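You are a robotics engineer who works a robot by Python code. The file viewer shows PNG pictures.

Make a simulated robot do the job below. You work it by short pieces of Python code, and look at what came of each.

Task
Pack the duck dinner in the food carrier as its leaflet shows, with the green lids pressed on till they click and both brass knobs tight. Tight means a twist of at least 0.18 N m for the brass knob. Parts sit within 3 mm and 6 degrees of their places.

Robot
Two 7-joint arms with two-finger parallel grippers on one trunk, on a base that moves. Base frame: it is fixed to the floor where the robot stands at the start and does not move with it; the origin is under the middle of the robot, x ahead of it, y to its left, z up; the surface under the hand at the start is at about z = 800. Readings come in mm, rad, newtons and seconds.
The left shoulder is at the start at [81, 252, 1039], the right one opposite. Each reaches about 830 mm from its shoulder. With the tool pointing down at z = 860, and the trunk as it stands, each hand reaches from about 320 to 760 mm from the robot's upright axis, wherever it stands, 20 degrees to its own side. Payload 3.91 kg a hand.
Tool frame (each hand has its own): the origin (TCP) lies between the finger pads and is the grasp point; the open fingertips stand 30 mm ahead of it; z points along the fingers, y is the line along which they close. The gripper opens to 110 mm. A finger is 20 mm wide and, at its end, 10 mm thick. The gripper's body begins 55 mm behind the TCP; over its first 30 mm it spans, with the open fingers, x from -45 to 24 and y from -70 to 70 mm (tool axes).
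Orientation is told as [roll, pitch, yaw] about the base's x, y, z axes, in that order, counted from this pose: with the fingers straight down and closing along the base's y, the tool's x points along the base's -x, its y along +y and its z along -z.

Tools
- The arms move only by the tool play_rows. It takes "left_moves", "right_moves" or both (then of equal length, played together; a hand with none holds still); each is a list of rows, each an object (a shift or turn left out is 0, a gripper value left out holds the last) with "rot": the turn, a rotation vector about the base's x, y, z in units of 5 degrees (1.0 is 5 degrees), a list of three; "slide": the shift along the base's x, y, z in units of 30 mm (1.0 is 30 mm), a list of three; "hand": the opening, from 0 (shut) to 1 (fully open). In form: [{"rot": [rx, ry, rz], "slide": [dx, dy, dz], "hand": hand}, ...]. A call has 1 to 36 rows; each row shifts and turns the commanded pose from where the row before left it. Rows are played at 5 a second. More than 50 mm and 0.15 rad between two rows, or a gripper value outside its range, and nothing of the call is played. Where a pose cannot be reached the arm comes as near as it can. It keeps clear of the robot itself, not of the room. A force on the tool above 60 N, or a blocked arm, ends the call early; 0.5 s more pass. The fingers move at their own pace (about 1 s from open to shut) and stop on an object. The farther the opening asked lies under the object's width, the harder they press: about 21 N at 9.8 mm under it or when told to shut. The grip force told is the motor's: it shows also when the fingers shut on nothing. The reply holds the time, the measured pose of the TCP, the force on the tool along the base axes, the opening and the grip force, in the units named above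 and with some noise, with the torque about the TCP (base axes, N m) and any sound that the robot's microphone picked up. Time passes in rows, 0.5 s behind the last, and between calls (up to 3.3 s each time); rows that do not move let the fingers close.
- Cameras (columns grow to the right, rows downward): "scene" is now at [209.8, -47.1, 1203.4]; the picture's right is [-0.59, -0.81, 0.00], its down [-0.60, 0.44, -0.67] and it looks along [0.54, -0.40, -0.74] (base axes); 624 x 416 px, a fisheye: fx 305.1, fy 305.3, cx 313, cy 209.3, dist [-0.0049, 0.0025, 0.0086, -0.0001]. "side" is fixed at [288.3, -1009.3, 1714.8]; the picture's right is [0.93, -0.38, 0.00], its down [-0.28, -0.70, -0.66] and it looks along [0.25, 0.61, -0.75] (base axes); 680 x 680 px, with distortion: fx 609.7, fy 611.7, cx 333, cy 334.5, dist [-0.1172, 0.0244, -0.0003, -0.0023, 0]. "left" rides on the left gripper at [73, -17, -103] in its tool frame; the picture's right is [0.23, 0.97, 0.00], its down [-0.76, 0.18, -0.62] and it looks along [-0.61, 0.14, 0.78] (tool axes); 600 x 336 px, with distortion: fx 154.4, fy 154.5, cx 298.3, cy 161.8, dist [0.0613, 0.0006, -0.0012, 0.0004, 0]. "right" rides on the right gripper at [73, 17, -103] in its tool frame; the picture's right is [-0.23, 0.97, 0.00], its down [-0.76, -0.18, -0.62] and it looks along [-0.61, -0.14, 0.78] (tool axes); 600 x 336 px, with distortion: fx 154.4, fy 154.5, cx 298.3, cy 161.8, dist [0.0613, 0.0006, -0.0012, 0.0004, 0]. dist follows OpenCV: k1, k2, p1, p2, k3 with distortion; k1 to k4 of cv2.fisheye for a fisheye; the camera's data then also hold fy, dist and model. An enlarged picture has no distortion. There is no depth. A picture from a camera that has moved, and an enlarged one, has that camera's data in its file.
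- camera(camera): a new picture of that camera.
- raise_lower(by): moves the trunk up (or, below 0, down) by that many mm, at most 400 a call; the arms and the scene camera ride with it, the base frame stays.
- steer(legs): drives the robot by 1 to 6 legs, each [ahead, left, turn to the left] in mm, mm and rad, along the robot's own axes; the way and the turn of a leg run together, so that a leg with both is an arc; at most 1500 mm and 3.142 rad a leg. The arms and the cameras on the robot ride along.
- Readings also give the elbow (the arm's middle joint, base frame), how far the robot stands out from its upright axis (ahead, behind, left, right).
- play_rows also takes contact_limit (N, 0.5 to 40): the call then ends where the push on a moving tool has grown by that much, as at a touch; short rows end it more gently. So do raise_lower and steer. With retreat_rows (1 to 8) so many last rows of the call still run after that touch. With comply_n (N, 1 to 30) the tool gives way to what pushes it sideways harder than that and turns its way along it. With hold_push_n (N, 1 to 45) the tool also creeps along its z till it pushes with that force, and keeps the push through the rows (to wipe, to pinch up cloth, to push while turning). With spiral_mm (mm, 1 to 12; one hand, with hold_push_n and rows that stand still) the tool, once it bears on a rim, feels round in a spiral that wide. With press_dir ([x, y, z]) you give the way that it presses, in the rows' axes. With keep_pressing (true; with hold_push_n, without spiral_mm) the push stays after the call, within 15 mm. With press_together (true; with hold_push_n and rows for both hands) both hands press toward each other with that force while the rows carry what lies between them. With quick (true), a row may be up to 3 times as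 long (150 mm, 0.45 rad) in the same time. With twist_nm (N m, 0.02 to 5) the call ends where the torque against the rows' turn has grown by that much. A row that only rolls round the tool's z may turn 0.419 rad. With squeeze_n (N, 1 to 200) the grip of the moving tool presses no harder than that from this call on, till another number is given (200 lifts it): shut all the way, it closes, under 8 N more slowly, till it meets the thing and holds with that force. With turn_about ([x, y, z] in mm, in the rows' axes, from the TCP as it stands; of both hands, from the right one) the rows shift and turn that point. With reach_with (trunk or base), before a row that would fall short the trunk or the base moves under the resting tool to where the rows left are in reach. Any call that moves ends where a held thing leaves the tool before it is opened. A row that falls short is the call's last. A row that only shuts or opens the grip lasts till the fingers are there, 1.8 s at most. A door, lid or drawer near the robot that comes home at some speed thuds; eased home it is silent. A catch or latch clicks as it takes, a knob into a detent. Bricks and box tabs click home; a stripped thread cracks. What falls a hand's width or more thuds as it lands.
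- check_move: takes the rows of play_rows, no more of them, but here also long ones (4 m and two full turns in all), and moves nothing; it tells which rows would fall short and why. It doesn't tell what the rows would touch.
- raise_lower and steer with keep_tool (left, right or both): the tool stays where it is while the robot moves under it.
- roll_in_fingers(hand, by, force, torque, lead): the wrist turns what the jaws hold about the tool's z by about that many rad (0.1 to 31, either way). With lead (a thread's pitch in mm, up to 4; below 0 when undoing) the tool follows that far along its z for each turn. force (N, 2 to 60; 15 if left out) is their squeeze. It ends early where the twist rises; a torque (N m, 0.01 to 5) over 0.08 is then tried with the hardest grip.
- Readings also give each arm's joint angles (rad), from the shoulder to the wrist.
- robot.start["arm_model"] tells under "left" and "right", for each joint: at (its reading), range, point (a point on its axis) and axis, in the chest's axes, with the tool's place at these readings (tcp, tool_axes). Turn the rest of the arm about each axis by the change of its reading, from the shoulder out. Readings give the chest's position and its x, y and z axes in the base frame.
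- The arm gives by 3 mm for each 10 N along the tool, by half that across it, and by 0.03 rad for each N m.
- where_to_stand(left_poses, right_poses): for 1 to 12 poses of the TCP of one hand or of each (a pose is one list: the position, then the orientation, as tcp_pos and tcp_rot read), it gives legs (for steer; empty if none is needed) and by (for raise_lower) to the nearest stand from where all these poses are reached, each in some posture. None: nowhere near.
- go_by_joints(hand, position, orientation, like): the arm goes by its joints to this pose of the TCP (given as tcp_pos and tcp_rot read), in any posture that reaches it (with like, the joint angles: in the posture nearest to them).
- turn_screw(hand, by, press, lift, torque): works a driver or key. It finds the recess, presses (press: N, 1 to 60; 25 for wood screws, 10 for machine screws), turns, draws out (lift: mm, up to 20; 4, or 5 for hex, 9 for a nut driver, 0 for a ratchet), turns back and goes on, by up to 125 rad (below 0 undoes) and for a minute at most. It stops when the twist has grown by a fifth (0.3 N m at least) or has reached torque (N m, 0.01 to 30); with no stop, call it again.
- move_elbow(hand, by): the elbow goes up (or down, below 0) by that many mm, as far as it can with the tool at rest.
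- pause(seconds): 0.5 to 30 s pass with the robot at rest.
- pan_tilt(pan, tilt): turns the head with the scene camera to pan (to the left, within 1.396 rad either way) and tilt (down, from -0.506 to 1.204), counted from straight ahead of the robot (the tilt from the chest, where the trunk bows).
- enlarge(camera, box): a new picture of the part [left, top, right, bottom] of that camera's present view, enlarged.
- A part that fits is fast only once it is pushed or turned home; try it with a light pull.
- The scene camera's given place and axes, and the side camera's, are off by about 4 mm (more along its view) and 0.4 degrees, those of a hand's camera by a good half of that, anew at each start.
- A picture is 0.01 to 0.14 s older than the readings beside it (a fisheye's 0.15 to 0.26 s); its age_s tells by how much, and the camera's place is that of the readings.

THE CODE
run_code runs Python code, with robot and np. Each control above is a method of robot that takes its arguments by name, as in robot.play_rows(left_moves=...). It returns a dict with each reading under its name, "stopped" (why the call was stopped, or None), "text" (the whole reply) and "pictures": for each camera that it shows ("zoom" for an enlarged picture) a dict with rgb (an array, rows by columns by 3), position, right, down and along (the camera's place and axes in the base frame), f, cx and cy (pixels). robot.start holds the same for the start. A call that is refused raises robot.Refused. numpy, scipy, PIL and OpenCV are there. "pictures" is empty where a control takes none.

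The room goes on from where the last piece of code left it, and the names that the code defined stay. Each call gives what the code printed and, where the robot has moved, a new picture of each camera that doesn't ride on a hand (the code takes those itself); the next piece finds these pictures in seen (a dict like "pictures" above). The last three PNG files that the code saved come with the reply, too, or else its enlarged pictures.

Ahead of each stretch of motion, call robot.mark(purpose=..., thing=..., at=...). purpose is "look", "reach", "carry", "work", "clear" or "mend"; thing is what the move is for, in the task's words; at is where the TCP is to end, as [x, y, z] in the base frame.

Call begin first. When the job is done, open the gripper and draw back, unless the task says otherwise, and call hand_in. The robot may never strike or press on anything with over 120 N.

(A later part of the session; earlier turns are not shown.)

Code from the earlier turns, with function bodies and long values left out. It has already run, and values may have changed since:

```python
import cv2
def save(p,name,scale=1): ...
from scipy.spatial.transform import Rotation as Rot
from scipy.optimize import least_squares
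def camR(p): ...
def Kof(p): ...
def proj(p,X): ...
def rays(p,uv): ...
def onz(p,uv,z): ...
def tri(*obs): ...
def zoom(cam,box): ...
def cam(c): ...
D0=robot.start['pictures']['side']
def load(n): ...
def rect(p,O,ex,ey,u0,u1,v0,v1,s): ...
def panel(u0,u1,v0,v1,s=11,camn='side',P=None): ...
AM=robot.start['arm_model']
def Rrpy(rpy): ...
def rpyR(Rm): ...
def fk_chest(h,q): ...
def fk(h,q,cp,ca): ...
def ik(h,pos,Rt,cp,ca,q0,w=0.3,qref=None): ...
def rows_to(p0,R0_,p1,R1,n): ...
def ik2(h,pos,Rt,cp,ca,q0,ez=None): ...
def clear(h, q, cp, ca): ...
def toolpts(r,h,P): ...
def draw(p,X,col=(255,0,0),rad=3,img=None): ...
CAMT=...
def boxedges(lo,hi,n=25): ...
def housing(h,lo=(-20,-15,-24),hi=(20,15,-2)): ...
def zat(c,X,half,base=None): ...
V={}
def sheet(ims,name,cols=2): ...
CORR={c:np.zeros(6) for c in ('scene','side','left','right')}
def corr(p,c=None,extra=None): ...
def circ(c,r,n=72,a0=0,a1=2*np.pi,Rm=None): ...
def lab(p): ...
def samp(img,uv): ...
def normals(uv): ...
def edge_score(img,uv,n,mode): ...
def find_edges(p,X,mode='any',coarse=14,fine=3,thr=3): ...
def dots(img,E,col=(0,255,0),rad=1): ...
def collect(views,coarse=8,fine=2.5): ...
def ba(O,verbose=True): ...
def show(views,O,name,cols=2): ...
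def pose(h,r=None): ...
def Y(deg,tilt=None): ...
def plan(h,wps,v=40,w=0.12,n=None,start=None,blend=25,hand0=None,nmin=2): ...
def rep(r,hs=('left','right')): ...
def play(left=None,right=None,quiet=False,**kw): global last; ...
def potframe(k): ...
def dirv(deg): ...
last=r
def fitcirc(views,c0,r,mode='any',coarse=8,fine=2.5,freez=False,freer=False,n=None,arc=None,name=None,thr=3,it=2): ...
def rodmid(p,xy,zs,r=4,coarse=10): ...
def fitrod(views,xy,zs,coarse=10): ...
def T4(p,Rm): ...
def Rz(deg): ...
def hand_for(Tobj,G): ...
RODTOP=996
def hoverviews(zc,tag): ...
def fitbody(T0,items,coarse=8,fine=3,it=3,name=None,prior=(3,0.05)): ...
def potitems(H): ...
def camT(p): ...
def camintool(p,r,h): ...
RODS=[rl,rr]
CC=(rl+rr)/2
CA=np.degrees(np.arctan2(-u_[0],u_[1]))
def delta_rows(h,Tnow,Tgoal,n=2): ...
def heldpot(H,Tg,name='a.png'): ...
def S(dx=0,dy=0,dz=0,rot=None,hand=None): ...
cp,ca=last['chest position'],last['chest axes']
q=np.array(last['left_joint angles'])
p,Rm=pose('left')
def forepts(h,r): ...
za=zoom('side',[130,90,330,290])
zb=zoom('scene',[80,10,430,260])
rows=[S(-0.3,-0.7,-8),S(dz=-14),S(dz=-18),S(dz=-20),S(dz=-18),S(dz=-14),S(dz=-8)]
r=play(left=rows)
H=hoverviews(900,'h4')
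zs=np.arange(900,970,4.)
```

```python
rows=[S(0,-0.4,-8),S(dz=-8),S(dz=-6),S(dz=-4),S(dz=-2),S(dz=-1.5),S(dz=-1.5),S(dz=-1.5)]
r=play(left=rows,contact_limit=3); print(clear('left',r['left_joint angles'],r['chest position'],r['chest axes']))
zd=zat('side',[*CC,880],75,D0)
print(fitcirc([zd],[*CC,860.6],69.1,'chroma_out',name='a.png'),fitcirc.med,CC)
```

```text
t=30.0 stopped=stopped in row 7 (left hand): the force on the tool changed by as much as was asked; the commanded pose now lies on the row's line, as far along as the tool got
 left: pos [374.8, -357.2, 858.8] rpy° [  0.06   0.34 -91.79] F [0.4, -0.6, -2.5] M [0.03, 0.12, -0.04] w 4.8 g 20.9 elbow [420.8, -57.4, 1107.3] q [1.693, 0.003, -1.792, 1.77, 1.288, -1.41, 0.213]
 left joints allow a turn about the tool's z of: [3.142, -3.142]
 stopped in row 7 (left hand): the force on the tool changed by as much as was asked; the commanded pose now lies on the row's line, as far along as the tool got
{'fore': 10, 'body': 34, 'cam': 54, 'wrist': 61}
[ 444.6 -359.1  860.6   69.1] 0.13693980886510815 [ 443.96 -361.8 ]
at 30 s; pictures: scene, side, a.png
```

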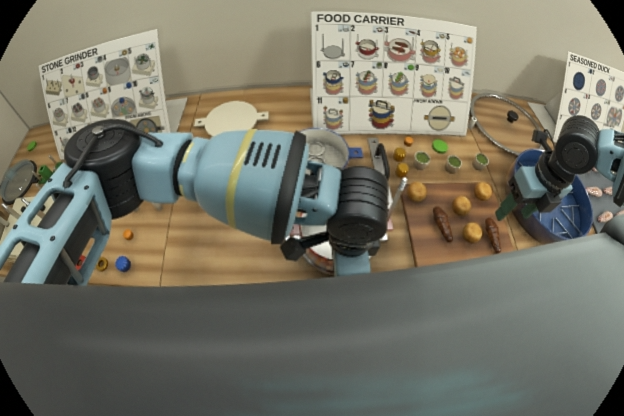

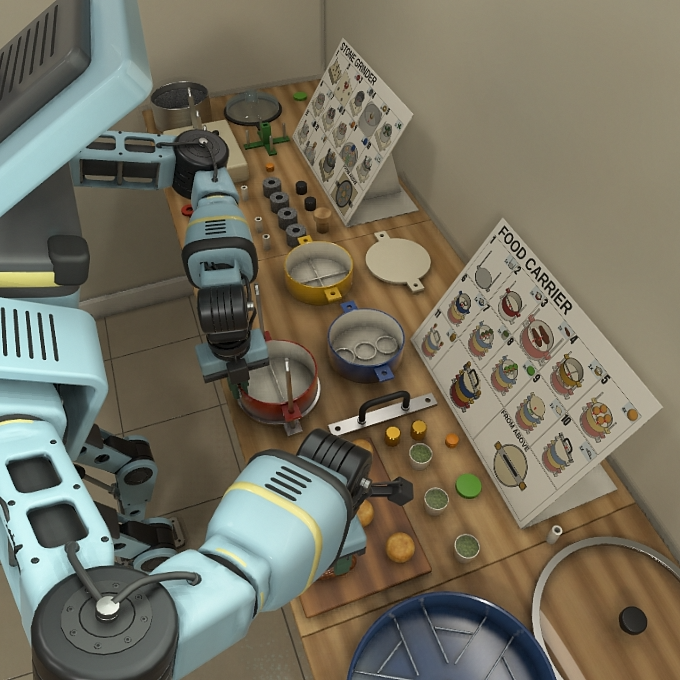

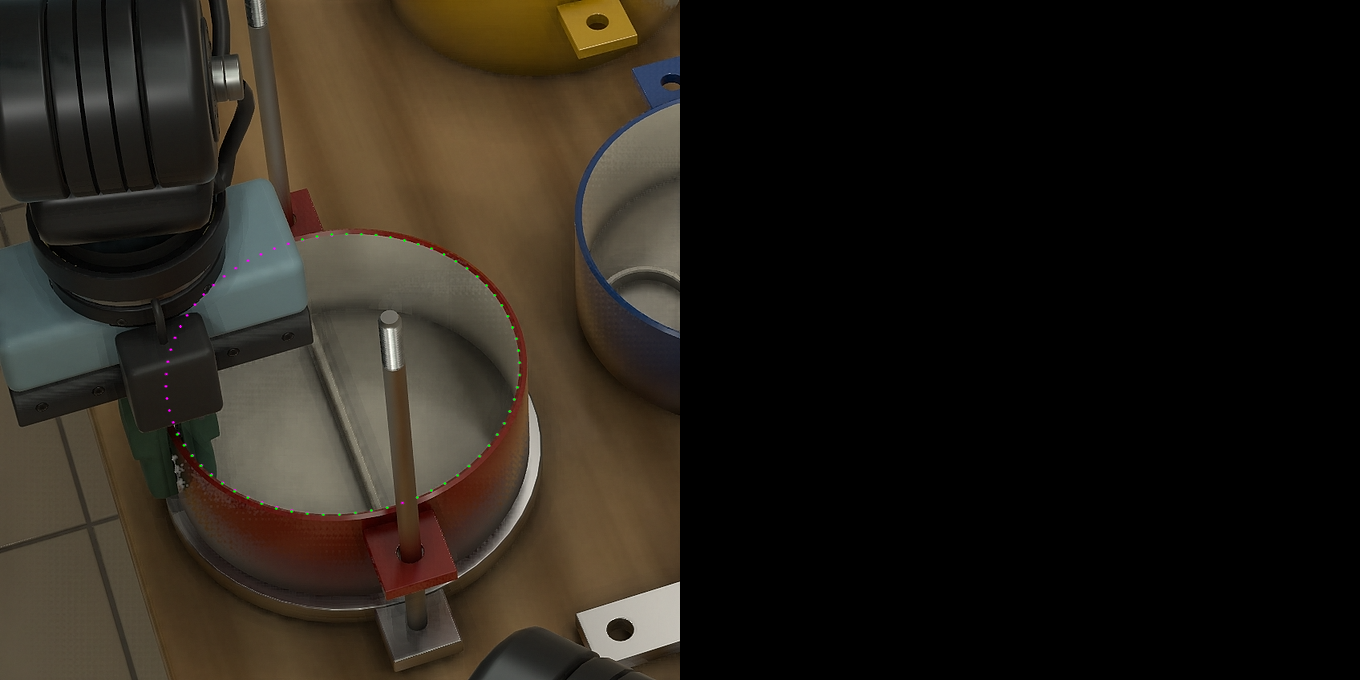

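```python
r=play(left=[S(0,-0.8,-2.2),{},{},{}])
zd=zat('side',[*CC,880],75,D0)
print(fitcirc([zd],[*CC,860.6],69.1,'chroma_out'),fitcirc.med,CC)
```

```text
t=30.8 stopped=None
 left: pos [374.4, -357.2, 858.5] rpy° [  0.29   0.34 -91.9 ] F [1.4, 0.2, 3.9] M [0.06, 0.06, 0.02] w 4.8 g 21.0 elbow [420.8, -57.4, 1107.3] q [1.693, 0.003, -1.794, 1.772, 1.283, -1.412, 0.216]
 left_mean force: [1.92, 0.8, 3.83]
 right_mean force: [-0.06, -0.06, 0.23]
 left joints allow a turn about the tool's z of: [3.142, -3.142]
[ 444.31 -358.97  860.6    69.1 ] 0.1277348385399506 [ 443.96 -361.8 ]
at 31 s; pictures: scene, side, 152_zoom.png
```

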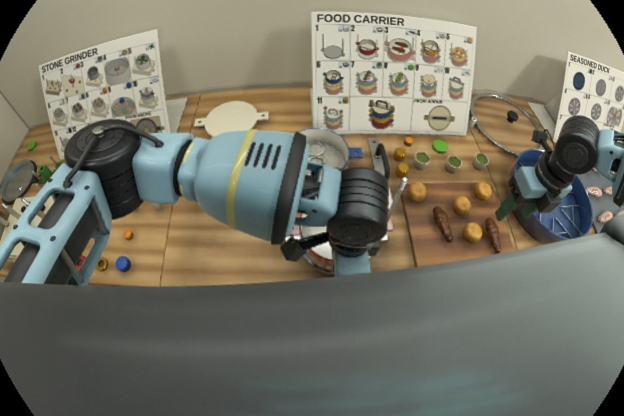

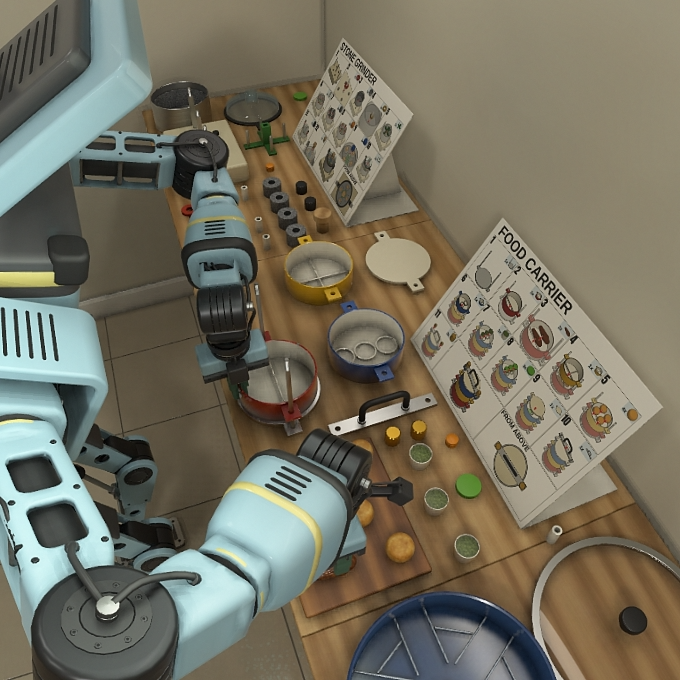

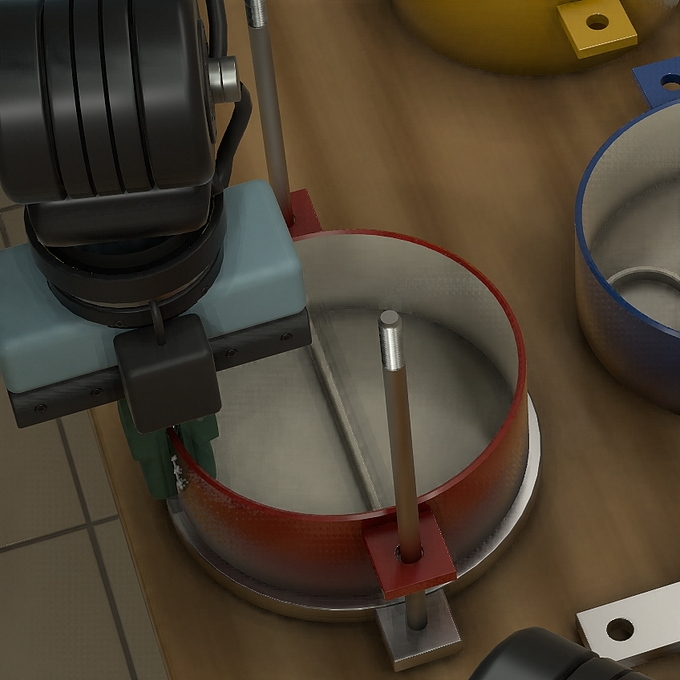

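```python
R8=cam('right'); R8['cam']='right'; S8=cam('scene'); S8['cam']='scene'
V['r8_leg2']=zat('right',[404,-707,822],52,R8); V['r8_leg1']=zat('right',[444,-590,822],52,R8); V['r8_bar']=zat('right',[490,-460,810],80,R8)
V['s8_leg2']=zat('scene',[404,-707,822],30,S8); V['s8_leg1']=zat('scene',[444,-590,822],30,S8)
sheet([V['r8_leg2'],V['r8_leg1'],V['r8_bar']],'a.png'); sheet([V['s8_leg2'],V['s8_leg1']],'b.png')
print(camintool(R8,last,'right'))
```

```text
(array([  69.56,   17.54, -101.42]), array([-0.02,  0.13,  0.13]))
at 31 s; pictures: a.png, b.png
```

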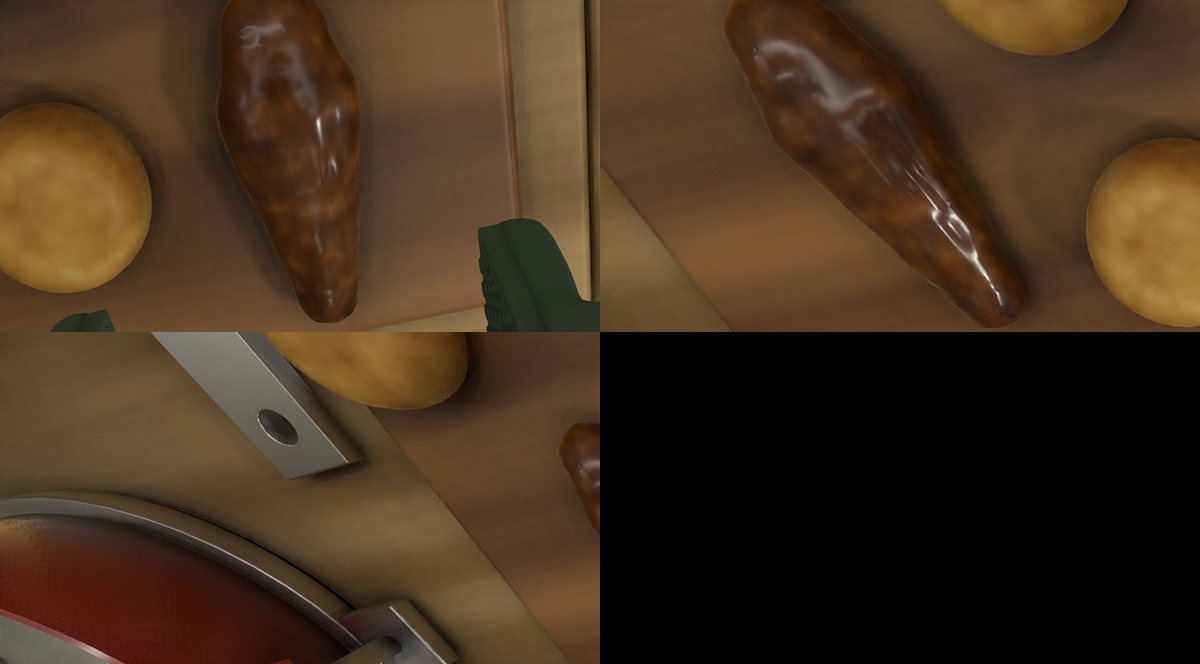

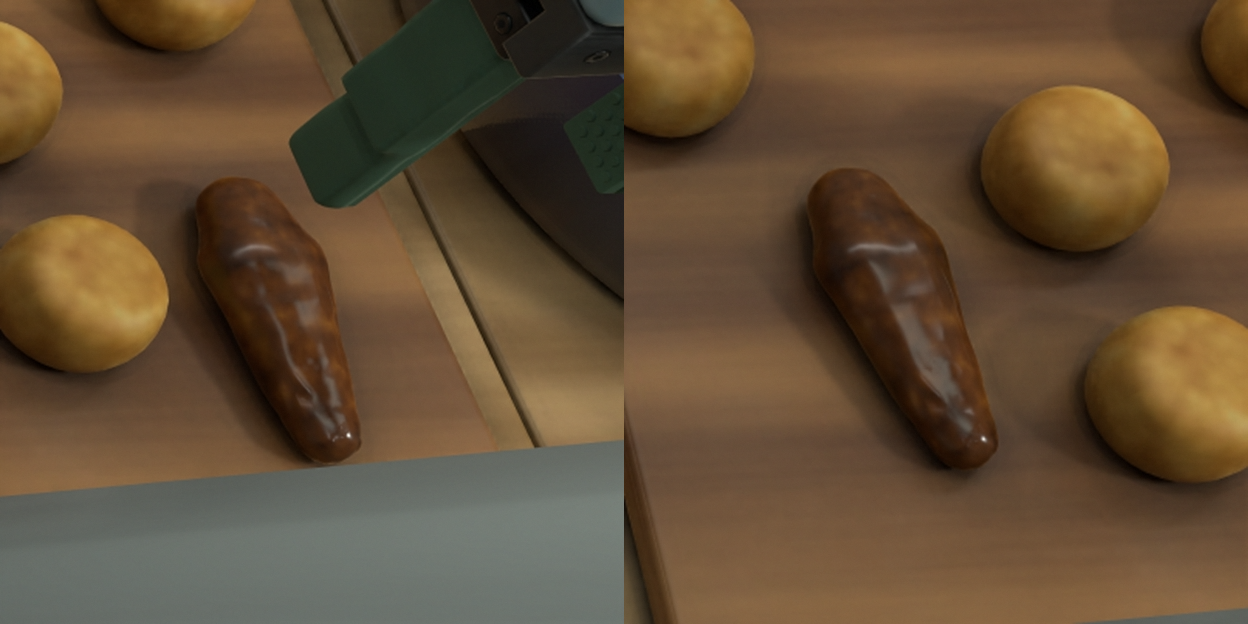

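```python
print(tri((corr(V['C']),(472,481)),(corr(V['s_food']),(431,171)),(corr(V['r_food']),(172,260))))
def top(p,c,z,half=(55,30),s=6,ang=0):
    e1=np.r_[dirv(ang),0]; e2=np.r_[dirv(ang-90),0]
    im=rect(corr(p),np.r_[c[:2],z],e1,e2,-half[0],half[0],-half[1],half[1],s).copy()
    for k in range(-100,101,10):
        col=(0,255,0) if k==0 else (255,255,255)
        for j in range(-100,101,10):
            cv2.circle(im,(int((k+half[0])*s),int((j+half[1])*s)),2 if k==0 or j==0 else 1,(0,255,0) if k==0 or j==0 else (255,255,255),-1)
    return im
V['r8_leg2']=zat('right',[412,-707,822],70,R8); V['r8_leg1']=zat('right',[450,-590,822],70,R8)
sheet([top(V[k],[404,-707],822) for k in ('r8_leg2','s8_leg2','C','r_food')],'a.png')
sheet([top(V[k],[444,-590],822,ang=6) for k in ('r8_leg1','s8_leg1','C','r_food')],'b.png')
```

```text
(array([ 545.1 , -765.53,  809.83]), [0.91, 0.61, 1.27])
at 31 s; pictures: a.png, b.png
```

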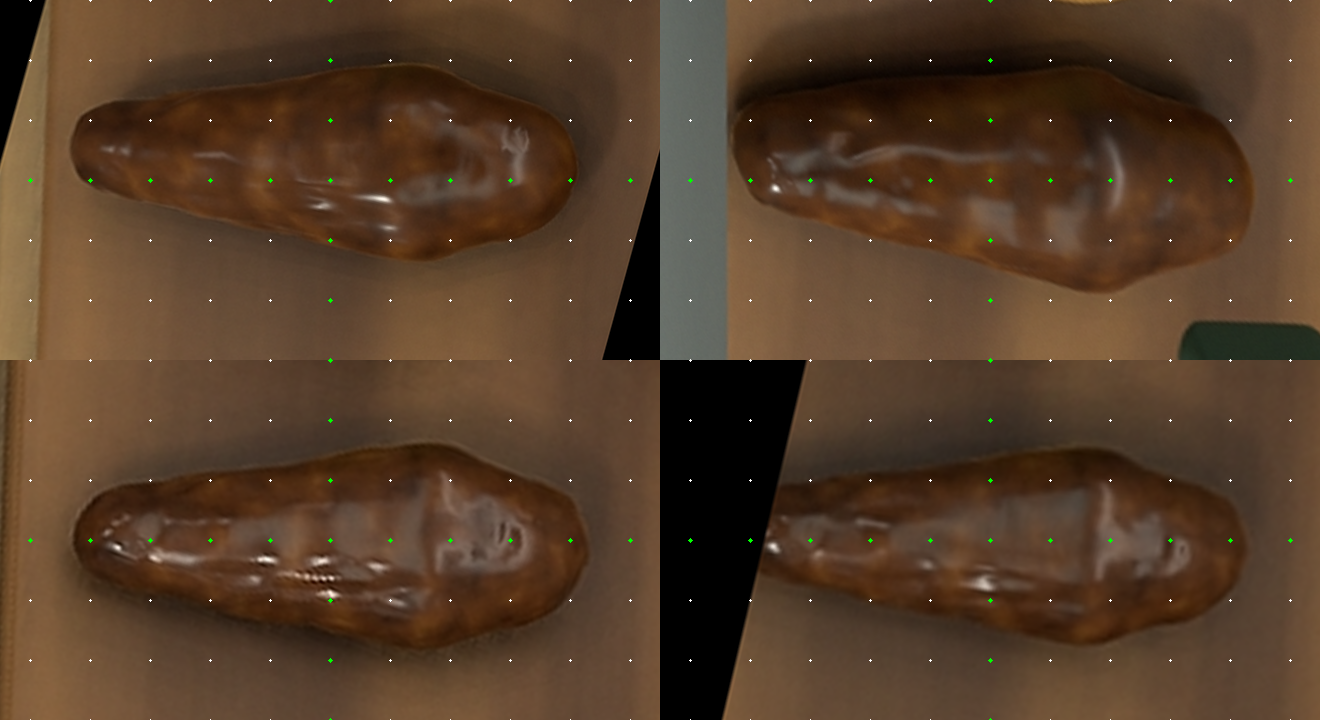

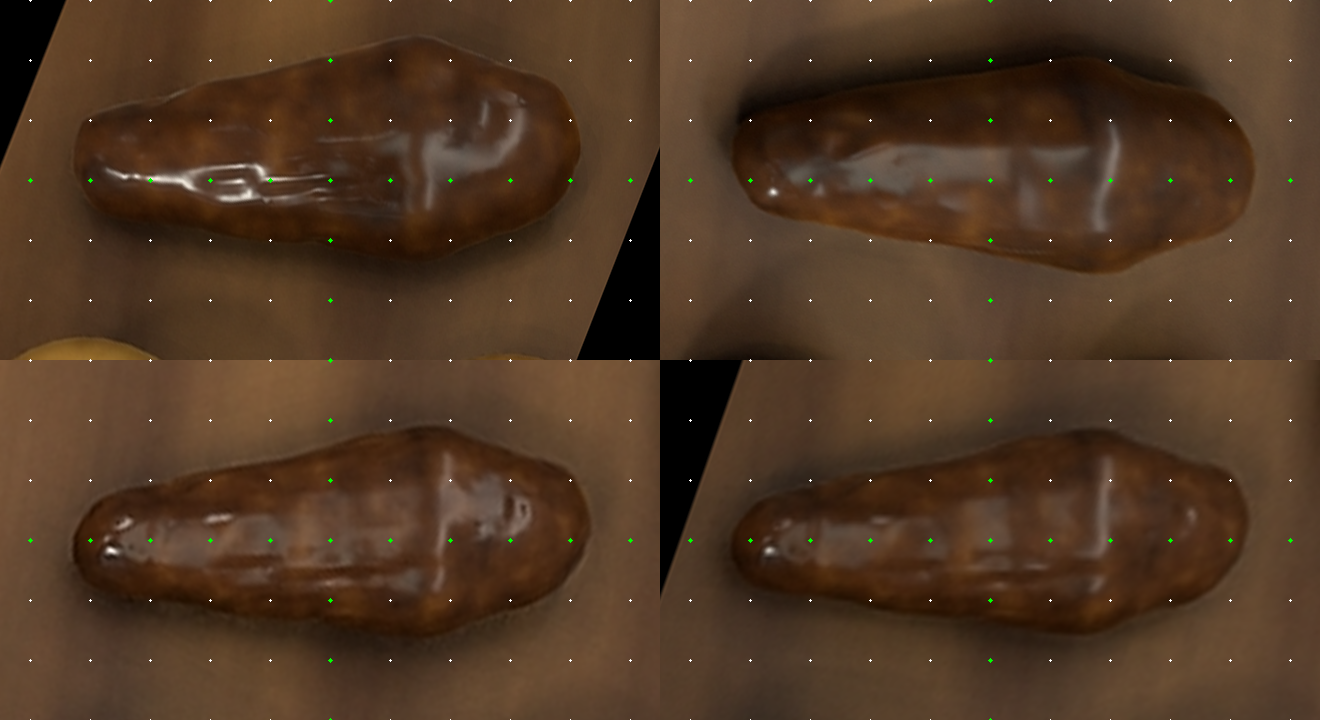

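```python
def handboxes(h,w):
    b=[]
    for s in (1,-1):
        for (t,z0,z1,xw) in ((10,3,30,10),(15.5,-42,3,10.5),(17,-56,-42,14)):
            ys=sorted([s*w/2,s*(w/2+t)]); b.append(([-xw,ys[0],z0],[xw,ys[1],z1]))
    b.append(([-23,-63,-72],[23,63,-55])); b.append(([-23,-63,-100],[23,63,-72])); b.append(([-45,-18,-108],[-23,18,-66]))
    return b
def handpts(h,w,n=12): return np.vstack([boxedges(lo,hi,n) for lo,hi in handboxes(h,w)]+[housing(h,(-16,-12,-21),(16,12,-3)),circ([0,0,-100],36,40),circ([0,0,-125],39,40)])
r5=V['l5']['st']
save(draw(corr(V['d5']),toolpts(r5,'left',handpts('left',33.3)),rad=0.6)[:480,:400],'a.png',2.4)
zs_=zoom('scene',[470,90,624,244]); zs_['cam']='scene'
save(draw(corr(zs_),toolpts(last,'right',handpts('right',60.4)),rad=0.6),'b.png',1.8)
```

```text
at 31 s; pictures: a.png, b.png
```

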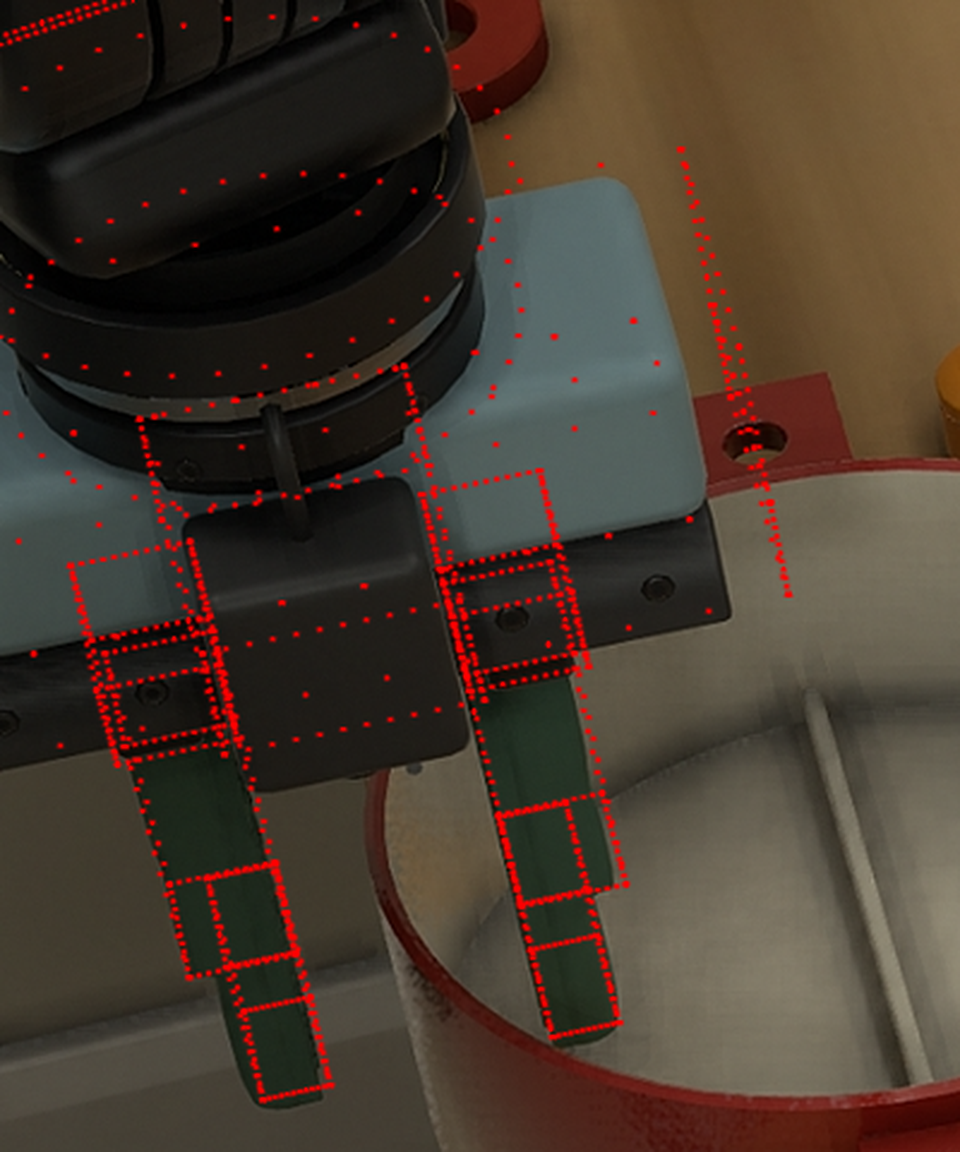

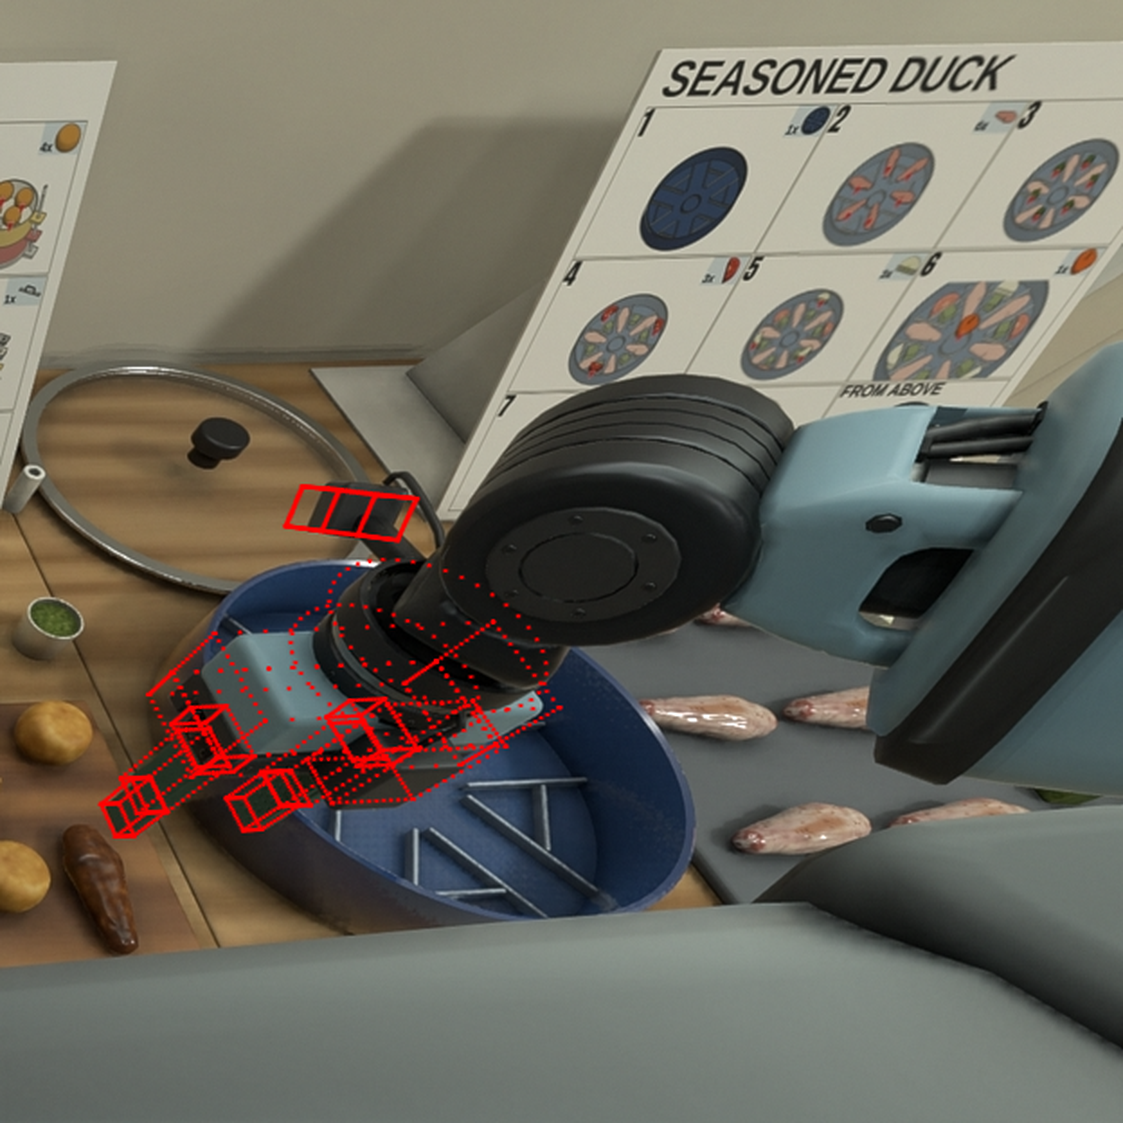

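```python
print('cross top',tri((corr(V['s_yel']),(360,378)),(corr(V['l_yel']),(289,132.5)),(corr(V['B']),(308,188.5)),(corr(V['l_yel3']),(287,167))))
ring=fitcirc([V['s_blu'],V['d_blu'],V['l_blu']],[628.2,-338.9,810],21,'any',coarse=0,fine=1,it=1,name=None) if False else None
zy=zat('side',[619,-118,810],30,D0); zb_=zat('side',[628,-339,810],40,D0)
imy=zy['rgb'].copy()
e1=np.r_[dirv(-2.26),0]; e2=np.r_[dirv(87.74),0]
for z,col in ((812,(255,0,0)),(804,(0,255,0))):
    draw(corr(zy),[np.r_[619.05,-118.15,z]+t*e1+s*e2 for t in np.arange(-66,67,4) for s in ((-1.5,1.5) if z>810 else (-1.5,))],col,0.7,imy)
imb=zb_['rgb'].copy()
for t in (-44,0,44):
    draw(corr(zb_),circ(np.r_[628.25,-338.9,810]+t*e1,21.5,40),(255,0,0),0.7,imb); draw(corr(zb_),circ(np.r_[628.25,-338.9,804]+t*e1,21.5,40),(0,255,0),0.7,imb)
sheet([imy,imb],'a.png')
```

```text
cross top (array([ 621.08, -116.88,  809.15]), [1.92, 1.67, 2.03, 5.31])
at 31 s; pictures: a.png
```

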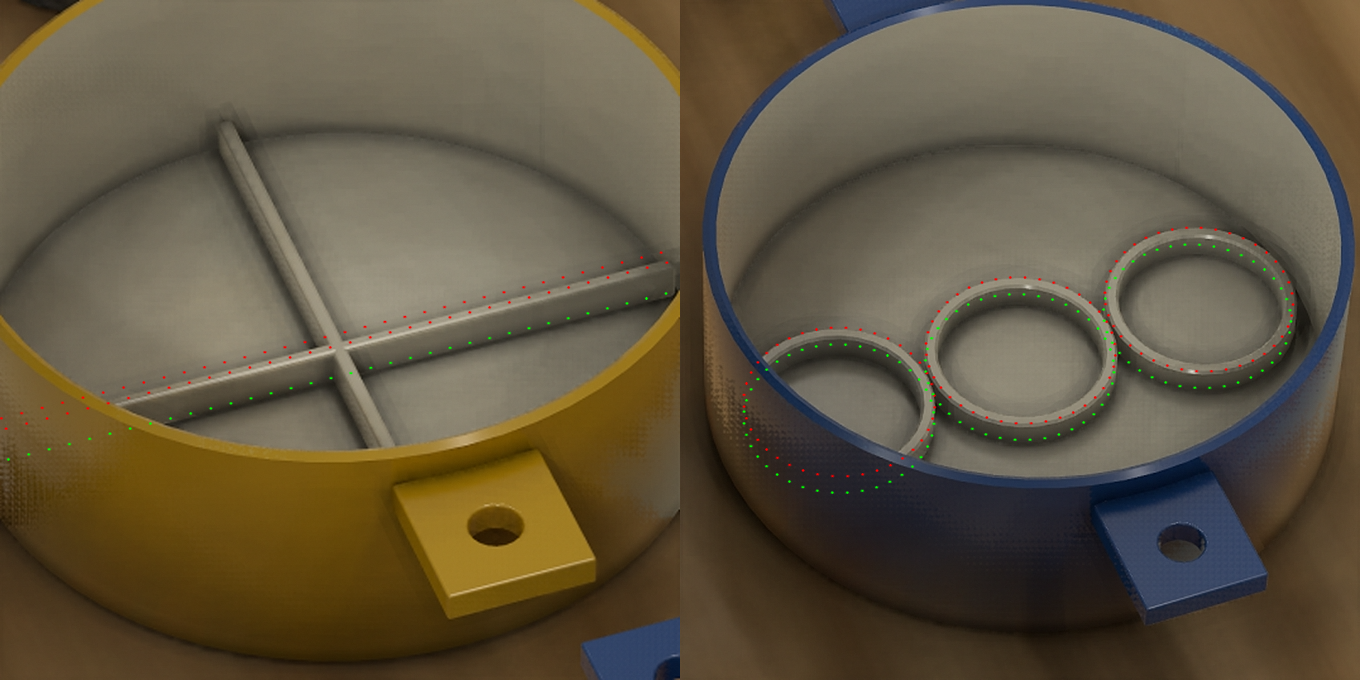

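```python
def ik3(h,pos,Rt,cp,ca,q0,elb):
    lo,hi=np.array(AM[h]['range']).T; lo=lo.copy(); hi=hi.copy(); lo[6]=-7; hi[6]=7; q0=np.clip(np.array(q0,float),lo+1e-3,hi-1e-3)
    def f(q):
        p,Rm,pts,_=fk(h,q,cp,ca); return np.r_[p-pos,200*Rot.from_matrix(Rm@Rt.T).as_rotvec(),0.01*(q-q0),0.02*(pts[3]-elb)]
    s=least_squares(f,q0,bounds=(lo,hi)); return s.x,np.linalg.norm(s.fun[:6])
cp,ca=last['chest position'],last['chest axes']
ux=dirv(CA); uy=dirv(CA+90)
for nm,off in (('far',23.25),('near',-23.25)):
    pos=np.r_[CC+off*ux-15*uy,854]
    q=np.array([1.4,0.5,-1.5,1.9,1.1,-1.5,0])
    for elb in ([380,-680,1050],[390,-660,1130],[400,-620,1200],[400,-570,1260],[390,-500,1310],[370,-420,1335]):
        q,e=ik3('right',pos,Y(88),cp,ca,q,np.array(elb,float)); print(nm,round(e,1),q,fk('right',q,cp,ca)[2][3].round(),clear('right',q,cp,ca))
# what the planner says
p0,R0_=pose('right')
for yaw in (88,268,-92):
    wp=[([404,-640,1060],Y(178+(yaw-178)*0.33)),([440,-500,1080],Y(178+(yaw-178)*0.66)),([466,-377,1060],Y(yaw)),([466,-377,1000],Y(yaw))]
    rows=plan('right',wp,v=49,w=0.149)
    print(yaw,len(rows),robot.check_move(right_moves=rows[:36])['text'][:400])
```

```text
far 0.0 [ 1.45  0.51 -1.46  1.87  1.14 -1.58 -0.19] [ 370. -671. 1055.] {'fore': -4, 'body': 42, 'cam': -4, 'wrist': 27}
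far 0.0 [ 1.74  0.49 -1.81  1.87  1.31 -1.32 -0.1 ] [ 398. -667. 1129.] {'fore': 2, 'body': 42, 'cam': -4, 'wrist': 27}
far 0.0 [ 2.03  0.38 -2.16  1.87  1.49 -1.02 -0.04] [ 416. -635. 1207.] {'fore': 26, 'body': 42, 'cam': -4, 'wrist': 27}
far 0.0 [ 2.24  0.19 -2.45  1.87  1.69 -0.72 -0.05] [ 419. -580. 1273.] {'fore': 46, 'body': 42, 'cam': -4, 'wrist': 27}
far 0.0 [ 2.32  0.09 -2.57  1.87  1.82 -0.58 -0.09] [ 415. -547. 1297.] {'fore': 47, 'body': 42, 'cam': -4, 'wrist': 27}
far 0.1 [ 2.32  0.09 -2.57  1.87  1.82 -0.58 -0.09] [ 415. -547. 1297.] {'fore': 47, 'body': 42, 'cam': -4, 'wrist': 27}
near 0.0 [ 1.46  0.54 -1.52  2.03  1.12 -1.57 -0.05] [ 366. -680. 1057.] {'fore': -3, 'body': 42, 'cam': 6, 'wrist': 27}
near 0.0 [ 1.75  0.51 -1.86  2.03  1.26 -1.31  0.05] [ 397. -671. 1131.] {'fore': 3, 'body': 42, 'cam': 6, 'wrist': 27}
near 0.0 [ 2.03  0.39 -2.17  2.03  1.39 -1.02  0.13] [ 416. -637. 1208.] {'fore': 24, 'body': 42, 'cam': 6, 'wrist': 27}
near 0.0 [ 2.25  0.2  -2.43  2.03  1.53 -0.73  0.17] [ 418. -581. 1274.] {'fore': 46, 'body': 42, 'cam': 6, 'wrist': 27}
near 0.0 [ 2.35  0.06 -2.57  2.03  1.63 -0.55  0.17] [ 412. -540. 1305.] {'fore': 47, 'body': 42, 'cam': 6, 'wrist': 27}
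near 0.1 [ 2.35  0.06 -2.57  2.03  1.63 -0.55  0.17] [ 412. -540. 1306.] {'fore': 47, 'body': 42, 'cam': 6, 'wrist': 27}
88 14 right hand would fall short: row 12, 14 (row 12: joint 2 at its end (1 is at the shoulder); short by 12.0 mm and 0.035 rad; the last pose is in reach with the trunk moved by -50.0 mm; with reach_with the robot looks for a place from which the rows are in reach)
268 14 right hand would fall short: row 11, 12 (row 11: joint 1, 7 at its end (1 is at the shoulder); short by 32.0 mm and 0.14 rad; the last pose is in reach with the trunk moved by -50.0 mm; with reach_with the robot looks for a place from which the rows are in reach)
-92 35 right hand would fall short: row 32, 33 (row 32: joint 2 at its end (1 is at the shoulder); short by 4.0 mm and 0.035 rad; the last pose is in reach with the trunk moved by -50.0 mm; with reach_with the robot looks for a place from which the rows are in reach)
at 31 s; pictures: scene, side
```

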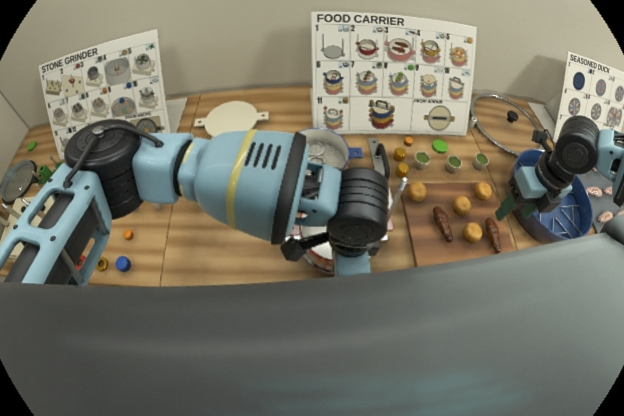

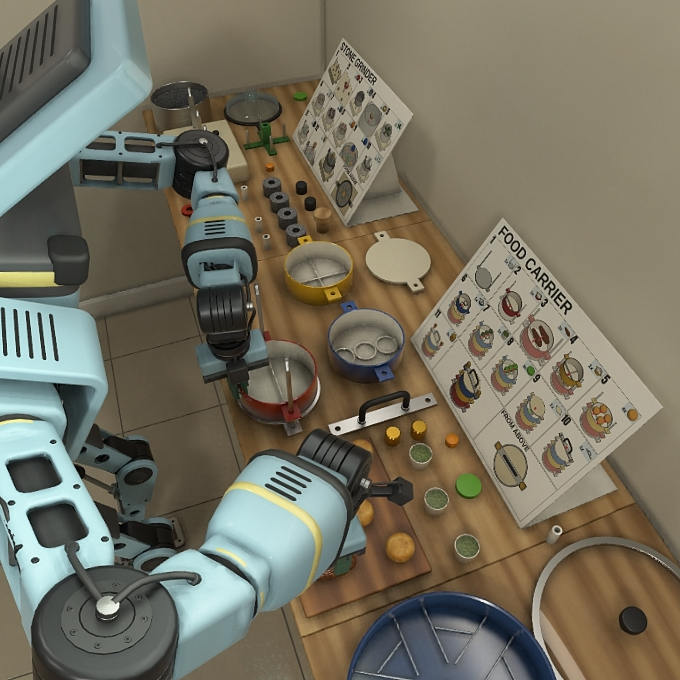

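```python
def Rx(deg): return Rot.from_euler('x',deg,degrees=True).as_matrix()
def Ry(deg): return Rot.from_euler('y',deg,degrees=True).as_matrix()
def leg_grasp(skew,lean,s=12,tip=7.5):
    # leg frame: x to the thick end, z up from the floor; lean about the leg's axis
    Rm=Rx(lean)@Y(180+skew); tipc=np.array([s,0,13.])+Rm[:,2]*(13-tip)
    return T4(tipc-30*Rm[:,2],Rm)
FL=816.0
Tfar=T4([*(CC+23.25*ux),FL],Rz(CA-90)); Tnear=T4([*(CC-23.25*ux),FL],Rz(CA-90))
def densepts(h,w):
    b=handboxes(h,w); b[6]=([-23,-57,-72],[23,57,-55]); b[7]=([-23,-57,-100],[23,57,-72])
    d={'fingers':np.vstack([boxedges(lo,hi,25) for lo,hi in b[:6]]),'body':np.vstack([boxedges(lo,hi,40) for lo,hi in b[6:]]),'cam':np.vstack([housing(h,(-16,-12,-21),(16,12,-3))]),
       'ring':np.vstack([circ([0,0,z],r_,60) for z,r_ in ((-100,36),(-115,37),(-130,39),(-150,48),(-165,48))])}
    cy=17 if h=='right' else -17
    d['cam']=np.vstack([d['cam']]+[np.array([[x,cy*x/73+k,z] for x in np.arange(35,75,2.) for k in (-8,8) for z in (-125,-105)])])
    return d
def potclear(Th,h,w,floor,C=None,A=None,cross=False):
    C=CC if C is None else C; A=CA if A is None else A; out={}
    for k,P in densepts(h,w).items():
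        X=P@Th[:3,:3].T+Th[:3,3]
        out[k+'_rod']=round(min(np.min(np.hypot(np.linalg.norm(X[:,:2]-r_,axis=1),np.maximum(X[:,2]-RODTOP,0))) for r_ in RODS)-4,1)
        if k=='fingers':
            m=X[:,2]<floor+47; out['wall']=round(68-np.max(np.linalg.norm(X[m,:2]-C,axis=1)),1) if m.any() else None; out['low']=round(X[:,2].min()-floor,1)
            u=(X[:,:2]-C)@dirv(A); v=(X[:,:2]-C)@dirv(A+90); m=(np.abs(u)<3)|((np.abs(v)<3)&cross)
            out['over_div']=round(X[m,2].min()-floor-7,1) if m.any() else None
    return out
for nm,Tl_,sk,le in (('far',Tfar,9,-6),('far',Tfar,9,-7),('far',Tfar,12,-6),('near',Tnear,-9,3)):
    Th=Tl_@leg_grasp(sk,le); print(nm,sk,le,Th[:3,3],np.degrees(rpyR(Th[:3,:3])),potclear(Th,'right',36,FL))
LEG={2:T4([404.3,-706.7,810],Rz(-2.2)),1:T4([444.2,-588.5,810],Rz(7.2))}
Tg=LEG[2]@leg_grasp(9,-7); pre=Tg[:3,3]+[0,0,75]
q0=np.array(last['right_joint angles'])
for elb in ([200,-850,1150],[230,-840,1190]):
    q1,e=ik3('right',pre,Tg[:3,:3],cp,ca,[1.3,1.2,-1.3,2.1,1.3,-1.3,-2.4],np.array(elb,float)); print(q0,q1,e,fk('right',q1,cp,ca)[2][3])
    for t in np.linspace(0,1,7):
        pp,Rm,pts,_=fk('right',q0+(q1-q0)*t,cp,ca); print('  ',pp.round(),np.degrees(rpyR(Rm)).round(),pts[3].round())
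```

```text
far 9 -6 [ 469.27 -374.82  853.37] [ 5.93 -0.94 96.66] {'fingers_rod': np.float64(51.8), 'wall': np.float64(4.1), 'low': np.float64(4.5), 'over_div': np.float64(2.6), 'body_rod': np.float64(41.5), 'cam_rod': np.float64(10.8), 'ring_rod': np.float64(34.9)}
far 9 -7 [ 469.69 -374.84  853.32] [ 6.91 -1.09 96.64] {'fingers_rod': np.float64(51.8), 'wall': np.float64(3.3), 'low': np.float64(4.0), 'over_div': np.float64(2.9), 'body_rod': np.float64(41.1), 'cam_rod': np.float64(13.0), 'ring_rod': np.float64(36.6)}
far 12 -6 [ 469.27 -374.82  853.37] [ 5.87 -1.25 99.64] {'fingers_rod': np.float64(50.1), 'wall': np.float64(4.3), 'low': np.float64(4.4), 'over_div': np.float64(2.6), 'body_rod': np.float64(38.9), 'cam_rod': np.float64(14.9), 'ring_rod': np.float64(34.9)}
near -9 3 [ 418.96 -372.81  853.47] [-2.96 -0.47 78.72] {'fingers_rod': np.float64(52.0), 'wall': np.float64(5.8), 'low': np.float64(6.0), 'over_div': np.float64(1.6), 'body_rod': np.float64(42.5), 'cam_rod': np.float64(37.9), 'ring_rod': np.float64(30.9)}
[-0.23  1.85  0.2   2.14  1.55 -1.11 -2.43] [ 1.31  1.41 -1.17  2.14  1.29 -1.53 -2.53] 0.01927810072777702 [ 169.55 -859.51 1156.36]
   [ 409. -705.  931.] [  0.   0. 178.] [ 176. -854. 1258.]
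   [ 397. -733.  934.] [  2.   0. 175.] [ 148. -861. 1247.]
   [ 388. -745.  930.] [  3.   0. 174.] [ 130. -866. 1227.]
   [ 385. -745.  924.] [  3.  -0. 175.] [ 123. -868. 1204.]
   [ 390. -735.  918.] [  3.  -1. 177.] [ 129. -868. 1181.]
   [ 401. -720.  917.] [   4.   -1. -178.] [ 145. -865. 1164.]
   [ 416. -704.  922.] [   7.   -1. -173.] [ 170. -860. 1156.]
[-0.23  1.85  0.2   2.14  1.55 -1.11 -2.43] [ 2.32  1.38 -2.27  2.14  1.37 -1.35 -2.49] 0.03079982626756868 [ 183.27 -857.95 1206.97]
   [ 409. -705.  931.] [  0.   0. 178.] [ 176. -854. 1258.]
   [ 390. -740.  931.] [  1.   0. 173.] [ 137. -863. 1248.]
   [ 378. -745.  919.] [ -1.   0. 170.] [ 116. -868. 1222.]
   [ 379. -729.  906.] [ -3.  -1. 172.] [ 117. -869. 1195.]
   [ 389. -707.  900.] [ -3.  -1. 176.] [ 136. -867. 1179.]
   [ 403. -695.  905.] [  -0.   -1. -178.] [ 162. -863. 1182.]
   [ 416. -704.  922.] [   7.   -1. -173.] [ 183. -858. 1207.]
at 31 s; pictures: none, as the robot has not moved
```

```python
p,Rm=pose('left'); cy,ay=potframe('yel'); gy=cy-69.4*dirv(ay); print(cy,ay,gy)
rows=[S(dz=0.8,hand=0.25),S(hand=0.25)]+plan('left',[(p+[0,0,70],Rm),([372,-320,975],Rm),([410,-200,975],Y(ay-90)),([*gy,925],Y(ay-90)),([*gy,905],Y(ay-90))],v=40,blend=20)
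print(len(rows),robot.check_move(left_moves=rows)['text'])
robot.mark(purpose='clear',thing='red pot',at=[*gy,905])
r=play(left=rows)
robot.mark(purpose='reach',thing='duck leg',at=Tg[:3,3].tolist())
pre=Tg[:3,3]-Tg[:3,2]*62
q1,e=ik3('right',pre,Tg[:3,:3],cp,ca,[1.3,1.2,-1.3,2.1,1.3,-1.3,-2.4],np.array([200,-850,1140.]))
print(pre,q1)
r=robot.go_by_joints(hand='right',position=pre.tolist(),orientation=rpyR(Tg[:3,:3]).tolist(),like=q1.tolist()); last=r; rep(r,['right'])
R9=cam('right'); R9['cam']='right'; save(R9,'r.png',2)
```

```text
[ 618.99 -118.2 ] -2.2581728050062164 [ 549.64 -115.46]
15 every row is in reach
t=34.9 stopped=None
 left: pos [550.1, -115.6, 901.2] rpy° [ -0.06   0.   -92.19] F [1.7, 0.8, 0.5] M [0.03, 0.0, 0.0] w 27.3 g 0.2 elbow [380.8, 136.4, 1140.4] q [1.768, 0.618, -1.644, 1.679, 1.421, -1.419, -0.534]
 left joints allow a turn about the tool's z of: [2.443, -3.491]
[ 416.7  -696.63  908.86] [ 1.23  1.38 -1.12  2.14  1.25 -1.52 -2.51]
t=38.5 stopped=None
 right: pos [417.1, -697.5, 909.1] rpy° [   7.16   -1.15 -173.26] F [0.4, 0.6, -0.4] M [-0.01, -0.02, 0.0] w 60.4 g 0.0 elbow [174.2, -858.7, 1140.6] q [1.182, 1.377, -1.059, 2.142, 1.246, -1.541, -2.512]
at 39 s; pictures: scene, side, r.png
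```

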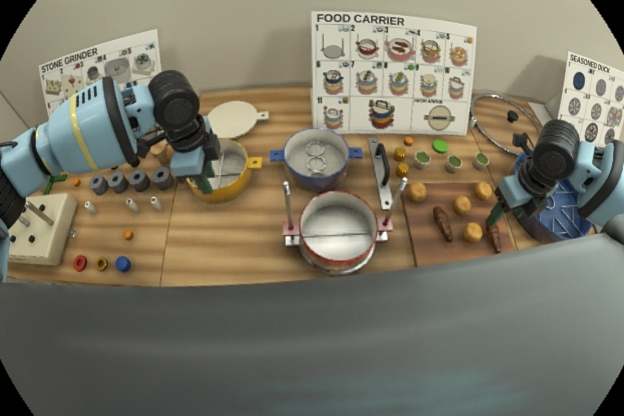

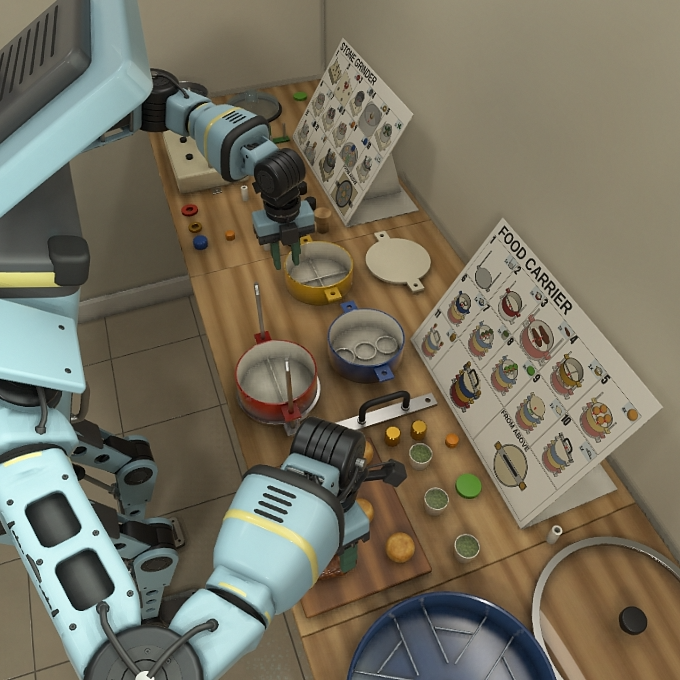

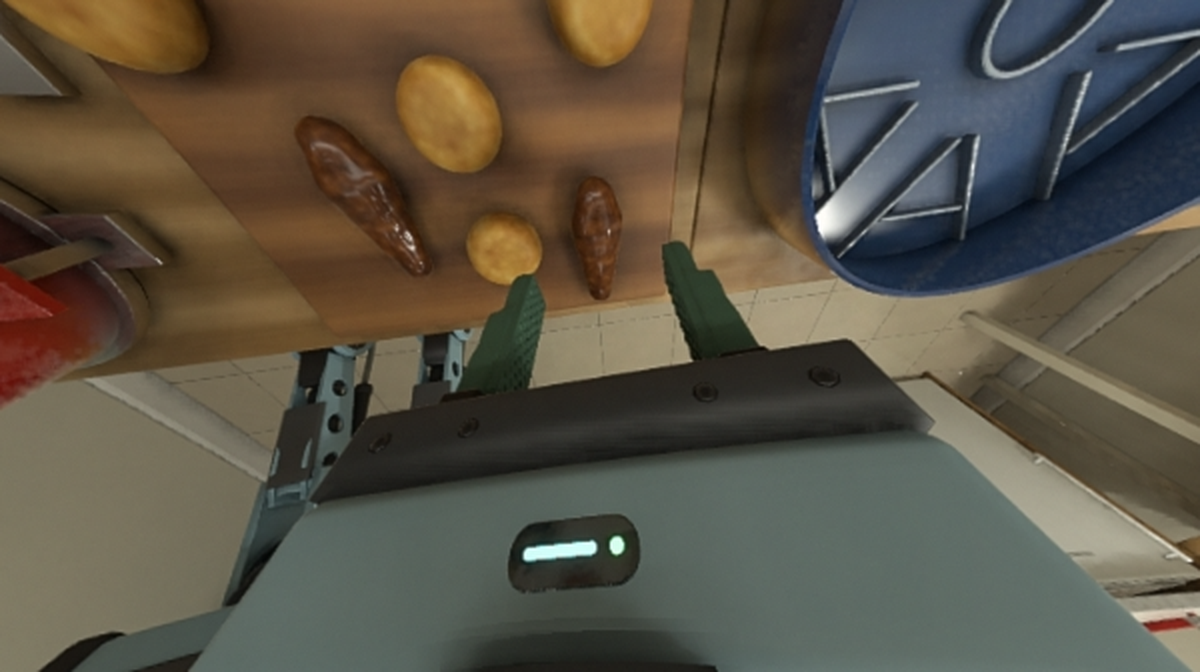

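```python
def nominal(h):
    t=np.array([73,17,-103.]) if h=='right' else np.array([73,-17,-103.])
    return t,CAMT[h][1]
def toolcam(p,h,r=None,off=None):
    # the hand camera's picture with its pose in the TOOL frame
    t,M=MOUNT[h]; q=dict(p); q['position']=t.copy(); q['right'],q['down'],q['along']=M; q['cam']='none'; return q
def tcpcam(p,h,r=None):
    # the hand camera's picture with its pose from the TCP reading
    pp,Rm=pose(h,r); t,M=MOUNT[h]; q=dict(p); q['position']=pp+Rm@t; q['right'],q['down'],q['along']=M@Rm.T; q['cam']='none'; return q
CORR['none']=np.zeros(6)
MOUNT={h:nominal(h) for h in ('left','right')}
zf=zoom('right',[240,95,370,168]); zfl=zoom('left',[250,100,360,162])
def tipmodel(w):
    P=[]
    for s in (1,-1): P.append(boxedges([-10,*sorted([s*w/2,s*(w/2+10)])[:1],3],[10,sorted([s*w/2,s*(w/2+10)])[1],30],14))
    return np.vstack(P)
a1=draw(toolcam(zf,'right'),tipmodel(60.4),rad=0.6); a2=draw(toolcam(zfl,'left'),tipmodel(27.3),rad=0.6)
save(a1,'a.png',2.2); save(a2,'b.png',2.2)
S9=seen['scene']; V['s9']=zat('scene',[*CC,880],66,S9); V['d9']=zat('side',[*CC,880],70,D0)
print(fitcirc([V['s9'],V['d9']],[*CC,862],69.1,'chroma_out',freez=True,name='c.png'),fitcirc.med)
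zs=np.arange(890,970,4.); fitrod(['s9','d9'],RODS[0],zs); fitrod(['s9','d9'],RODS[1],zs)
```

```text
[ 443.61 -360.97  863.02   69.1 ] 0.14863286196303704
[ 447.38 -274.7 ] {'s9': 0.0, 'd9': 0.0}
[ 440.59 -448.28] {'s9': -0.0, 'd9': 0.0}
at 39 s; pictures: a.png, b.png, c.png
```

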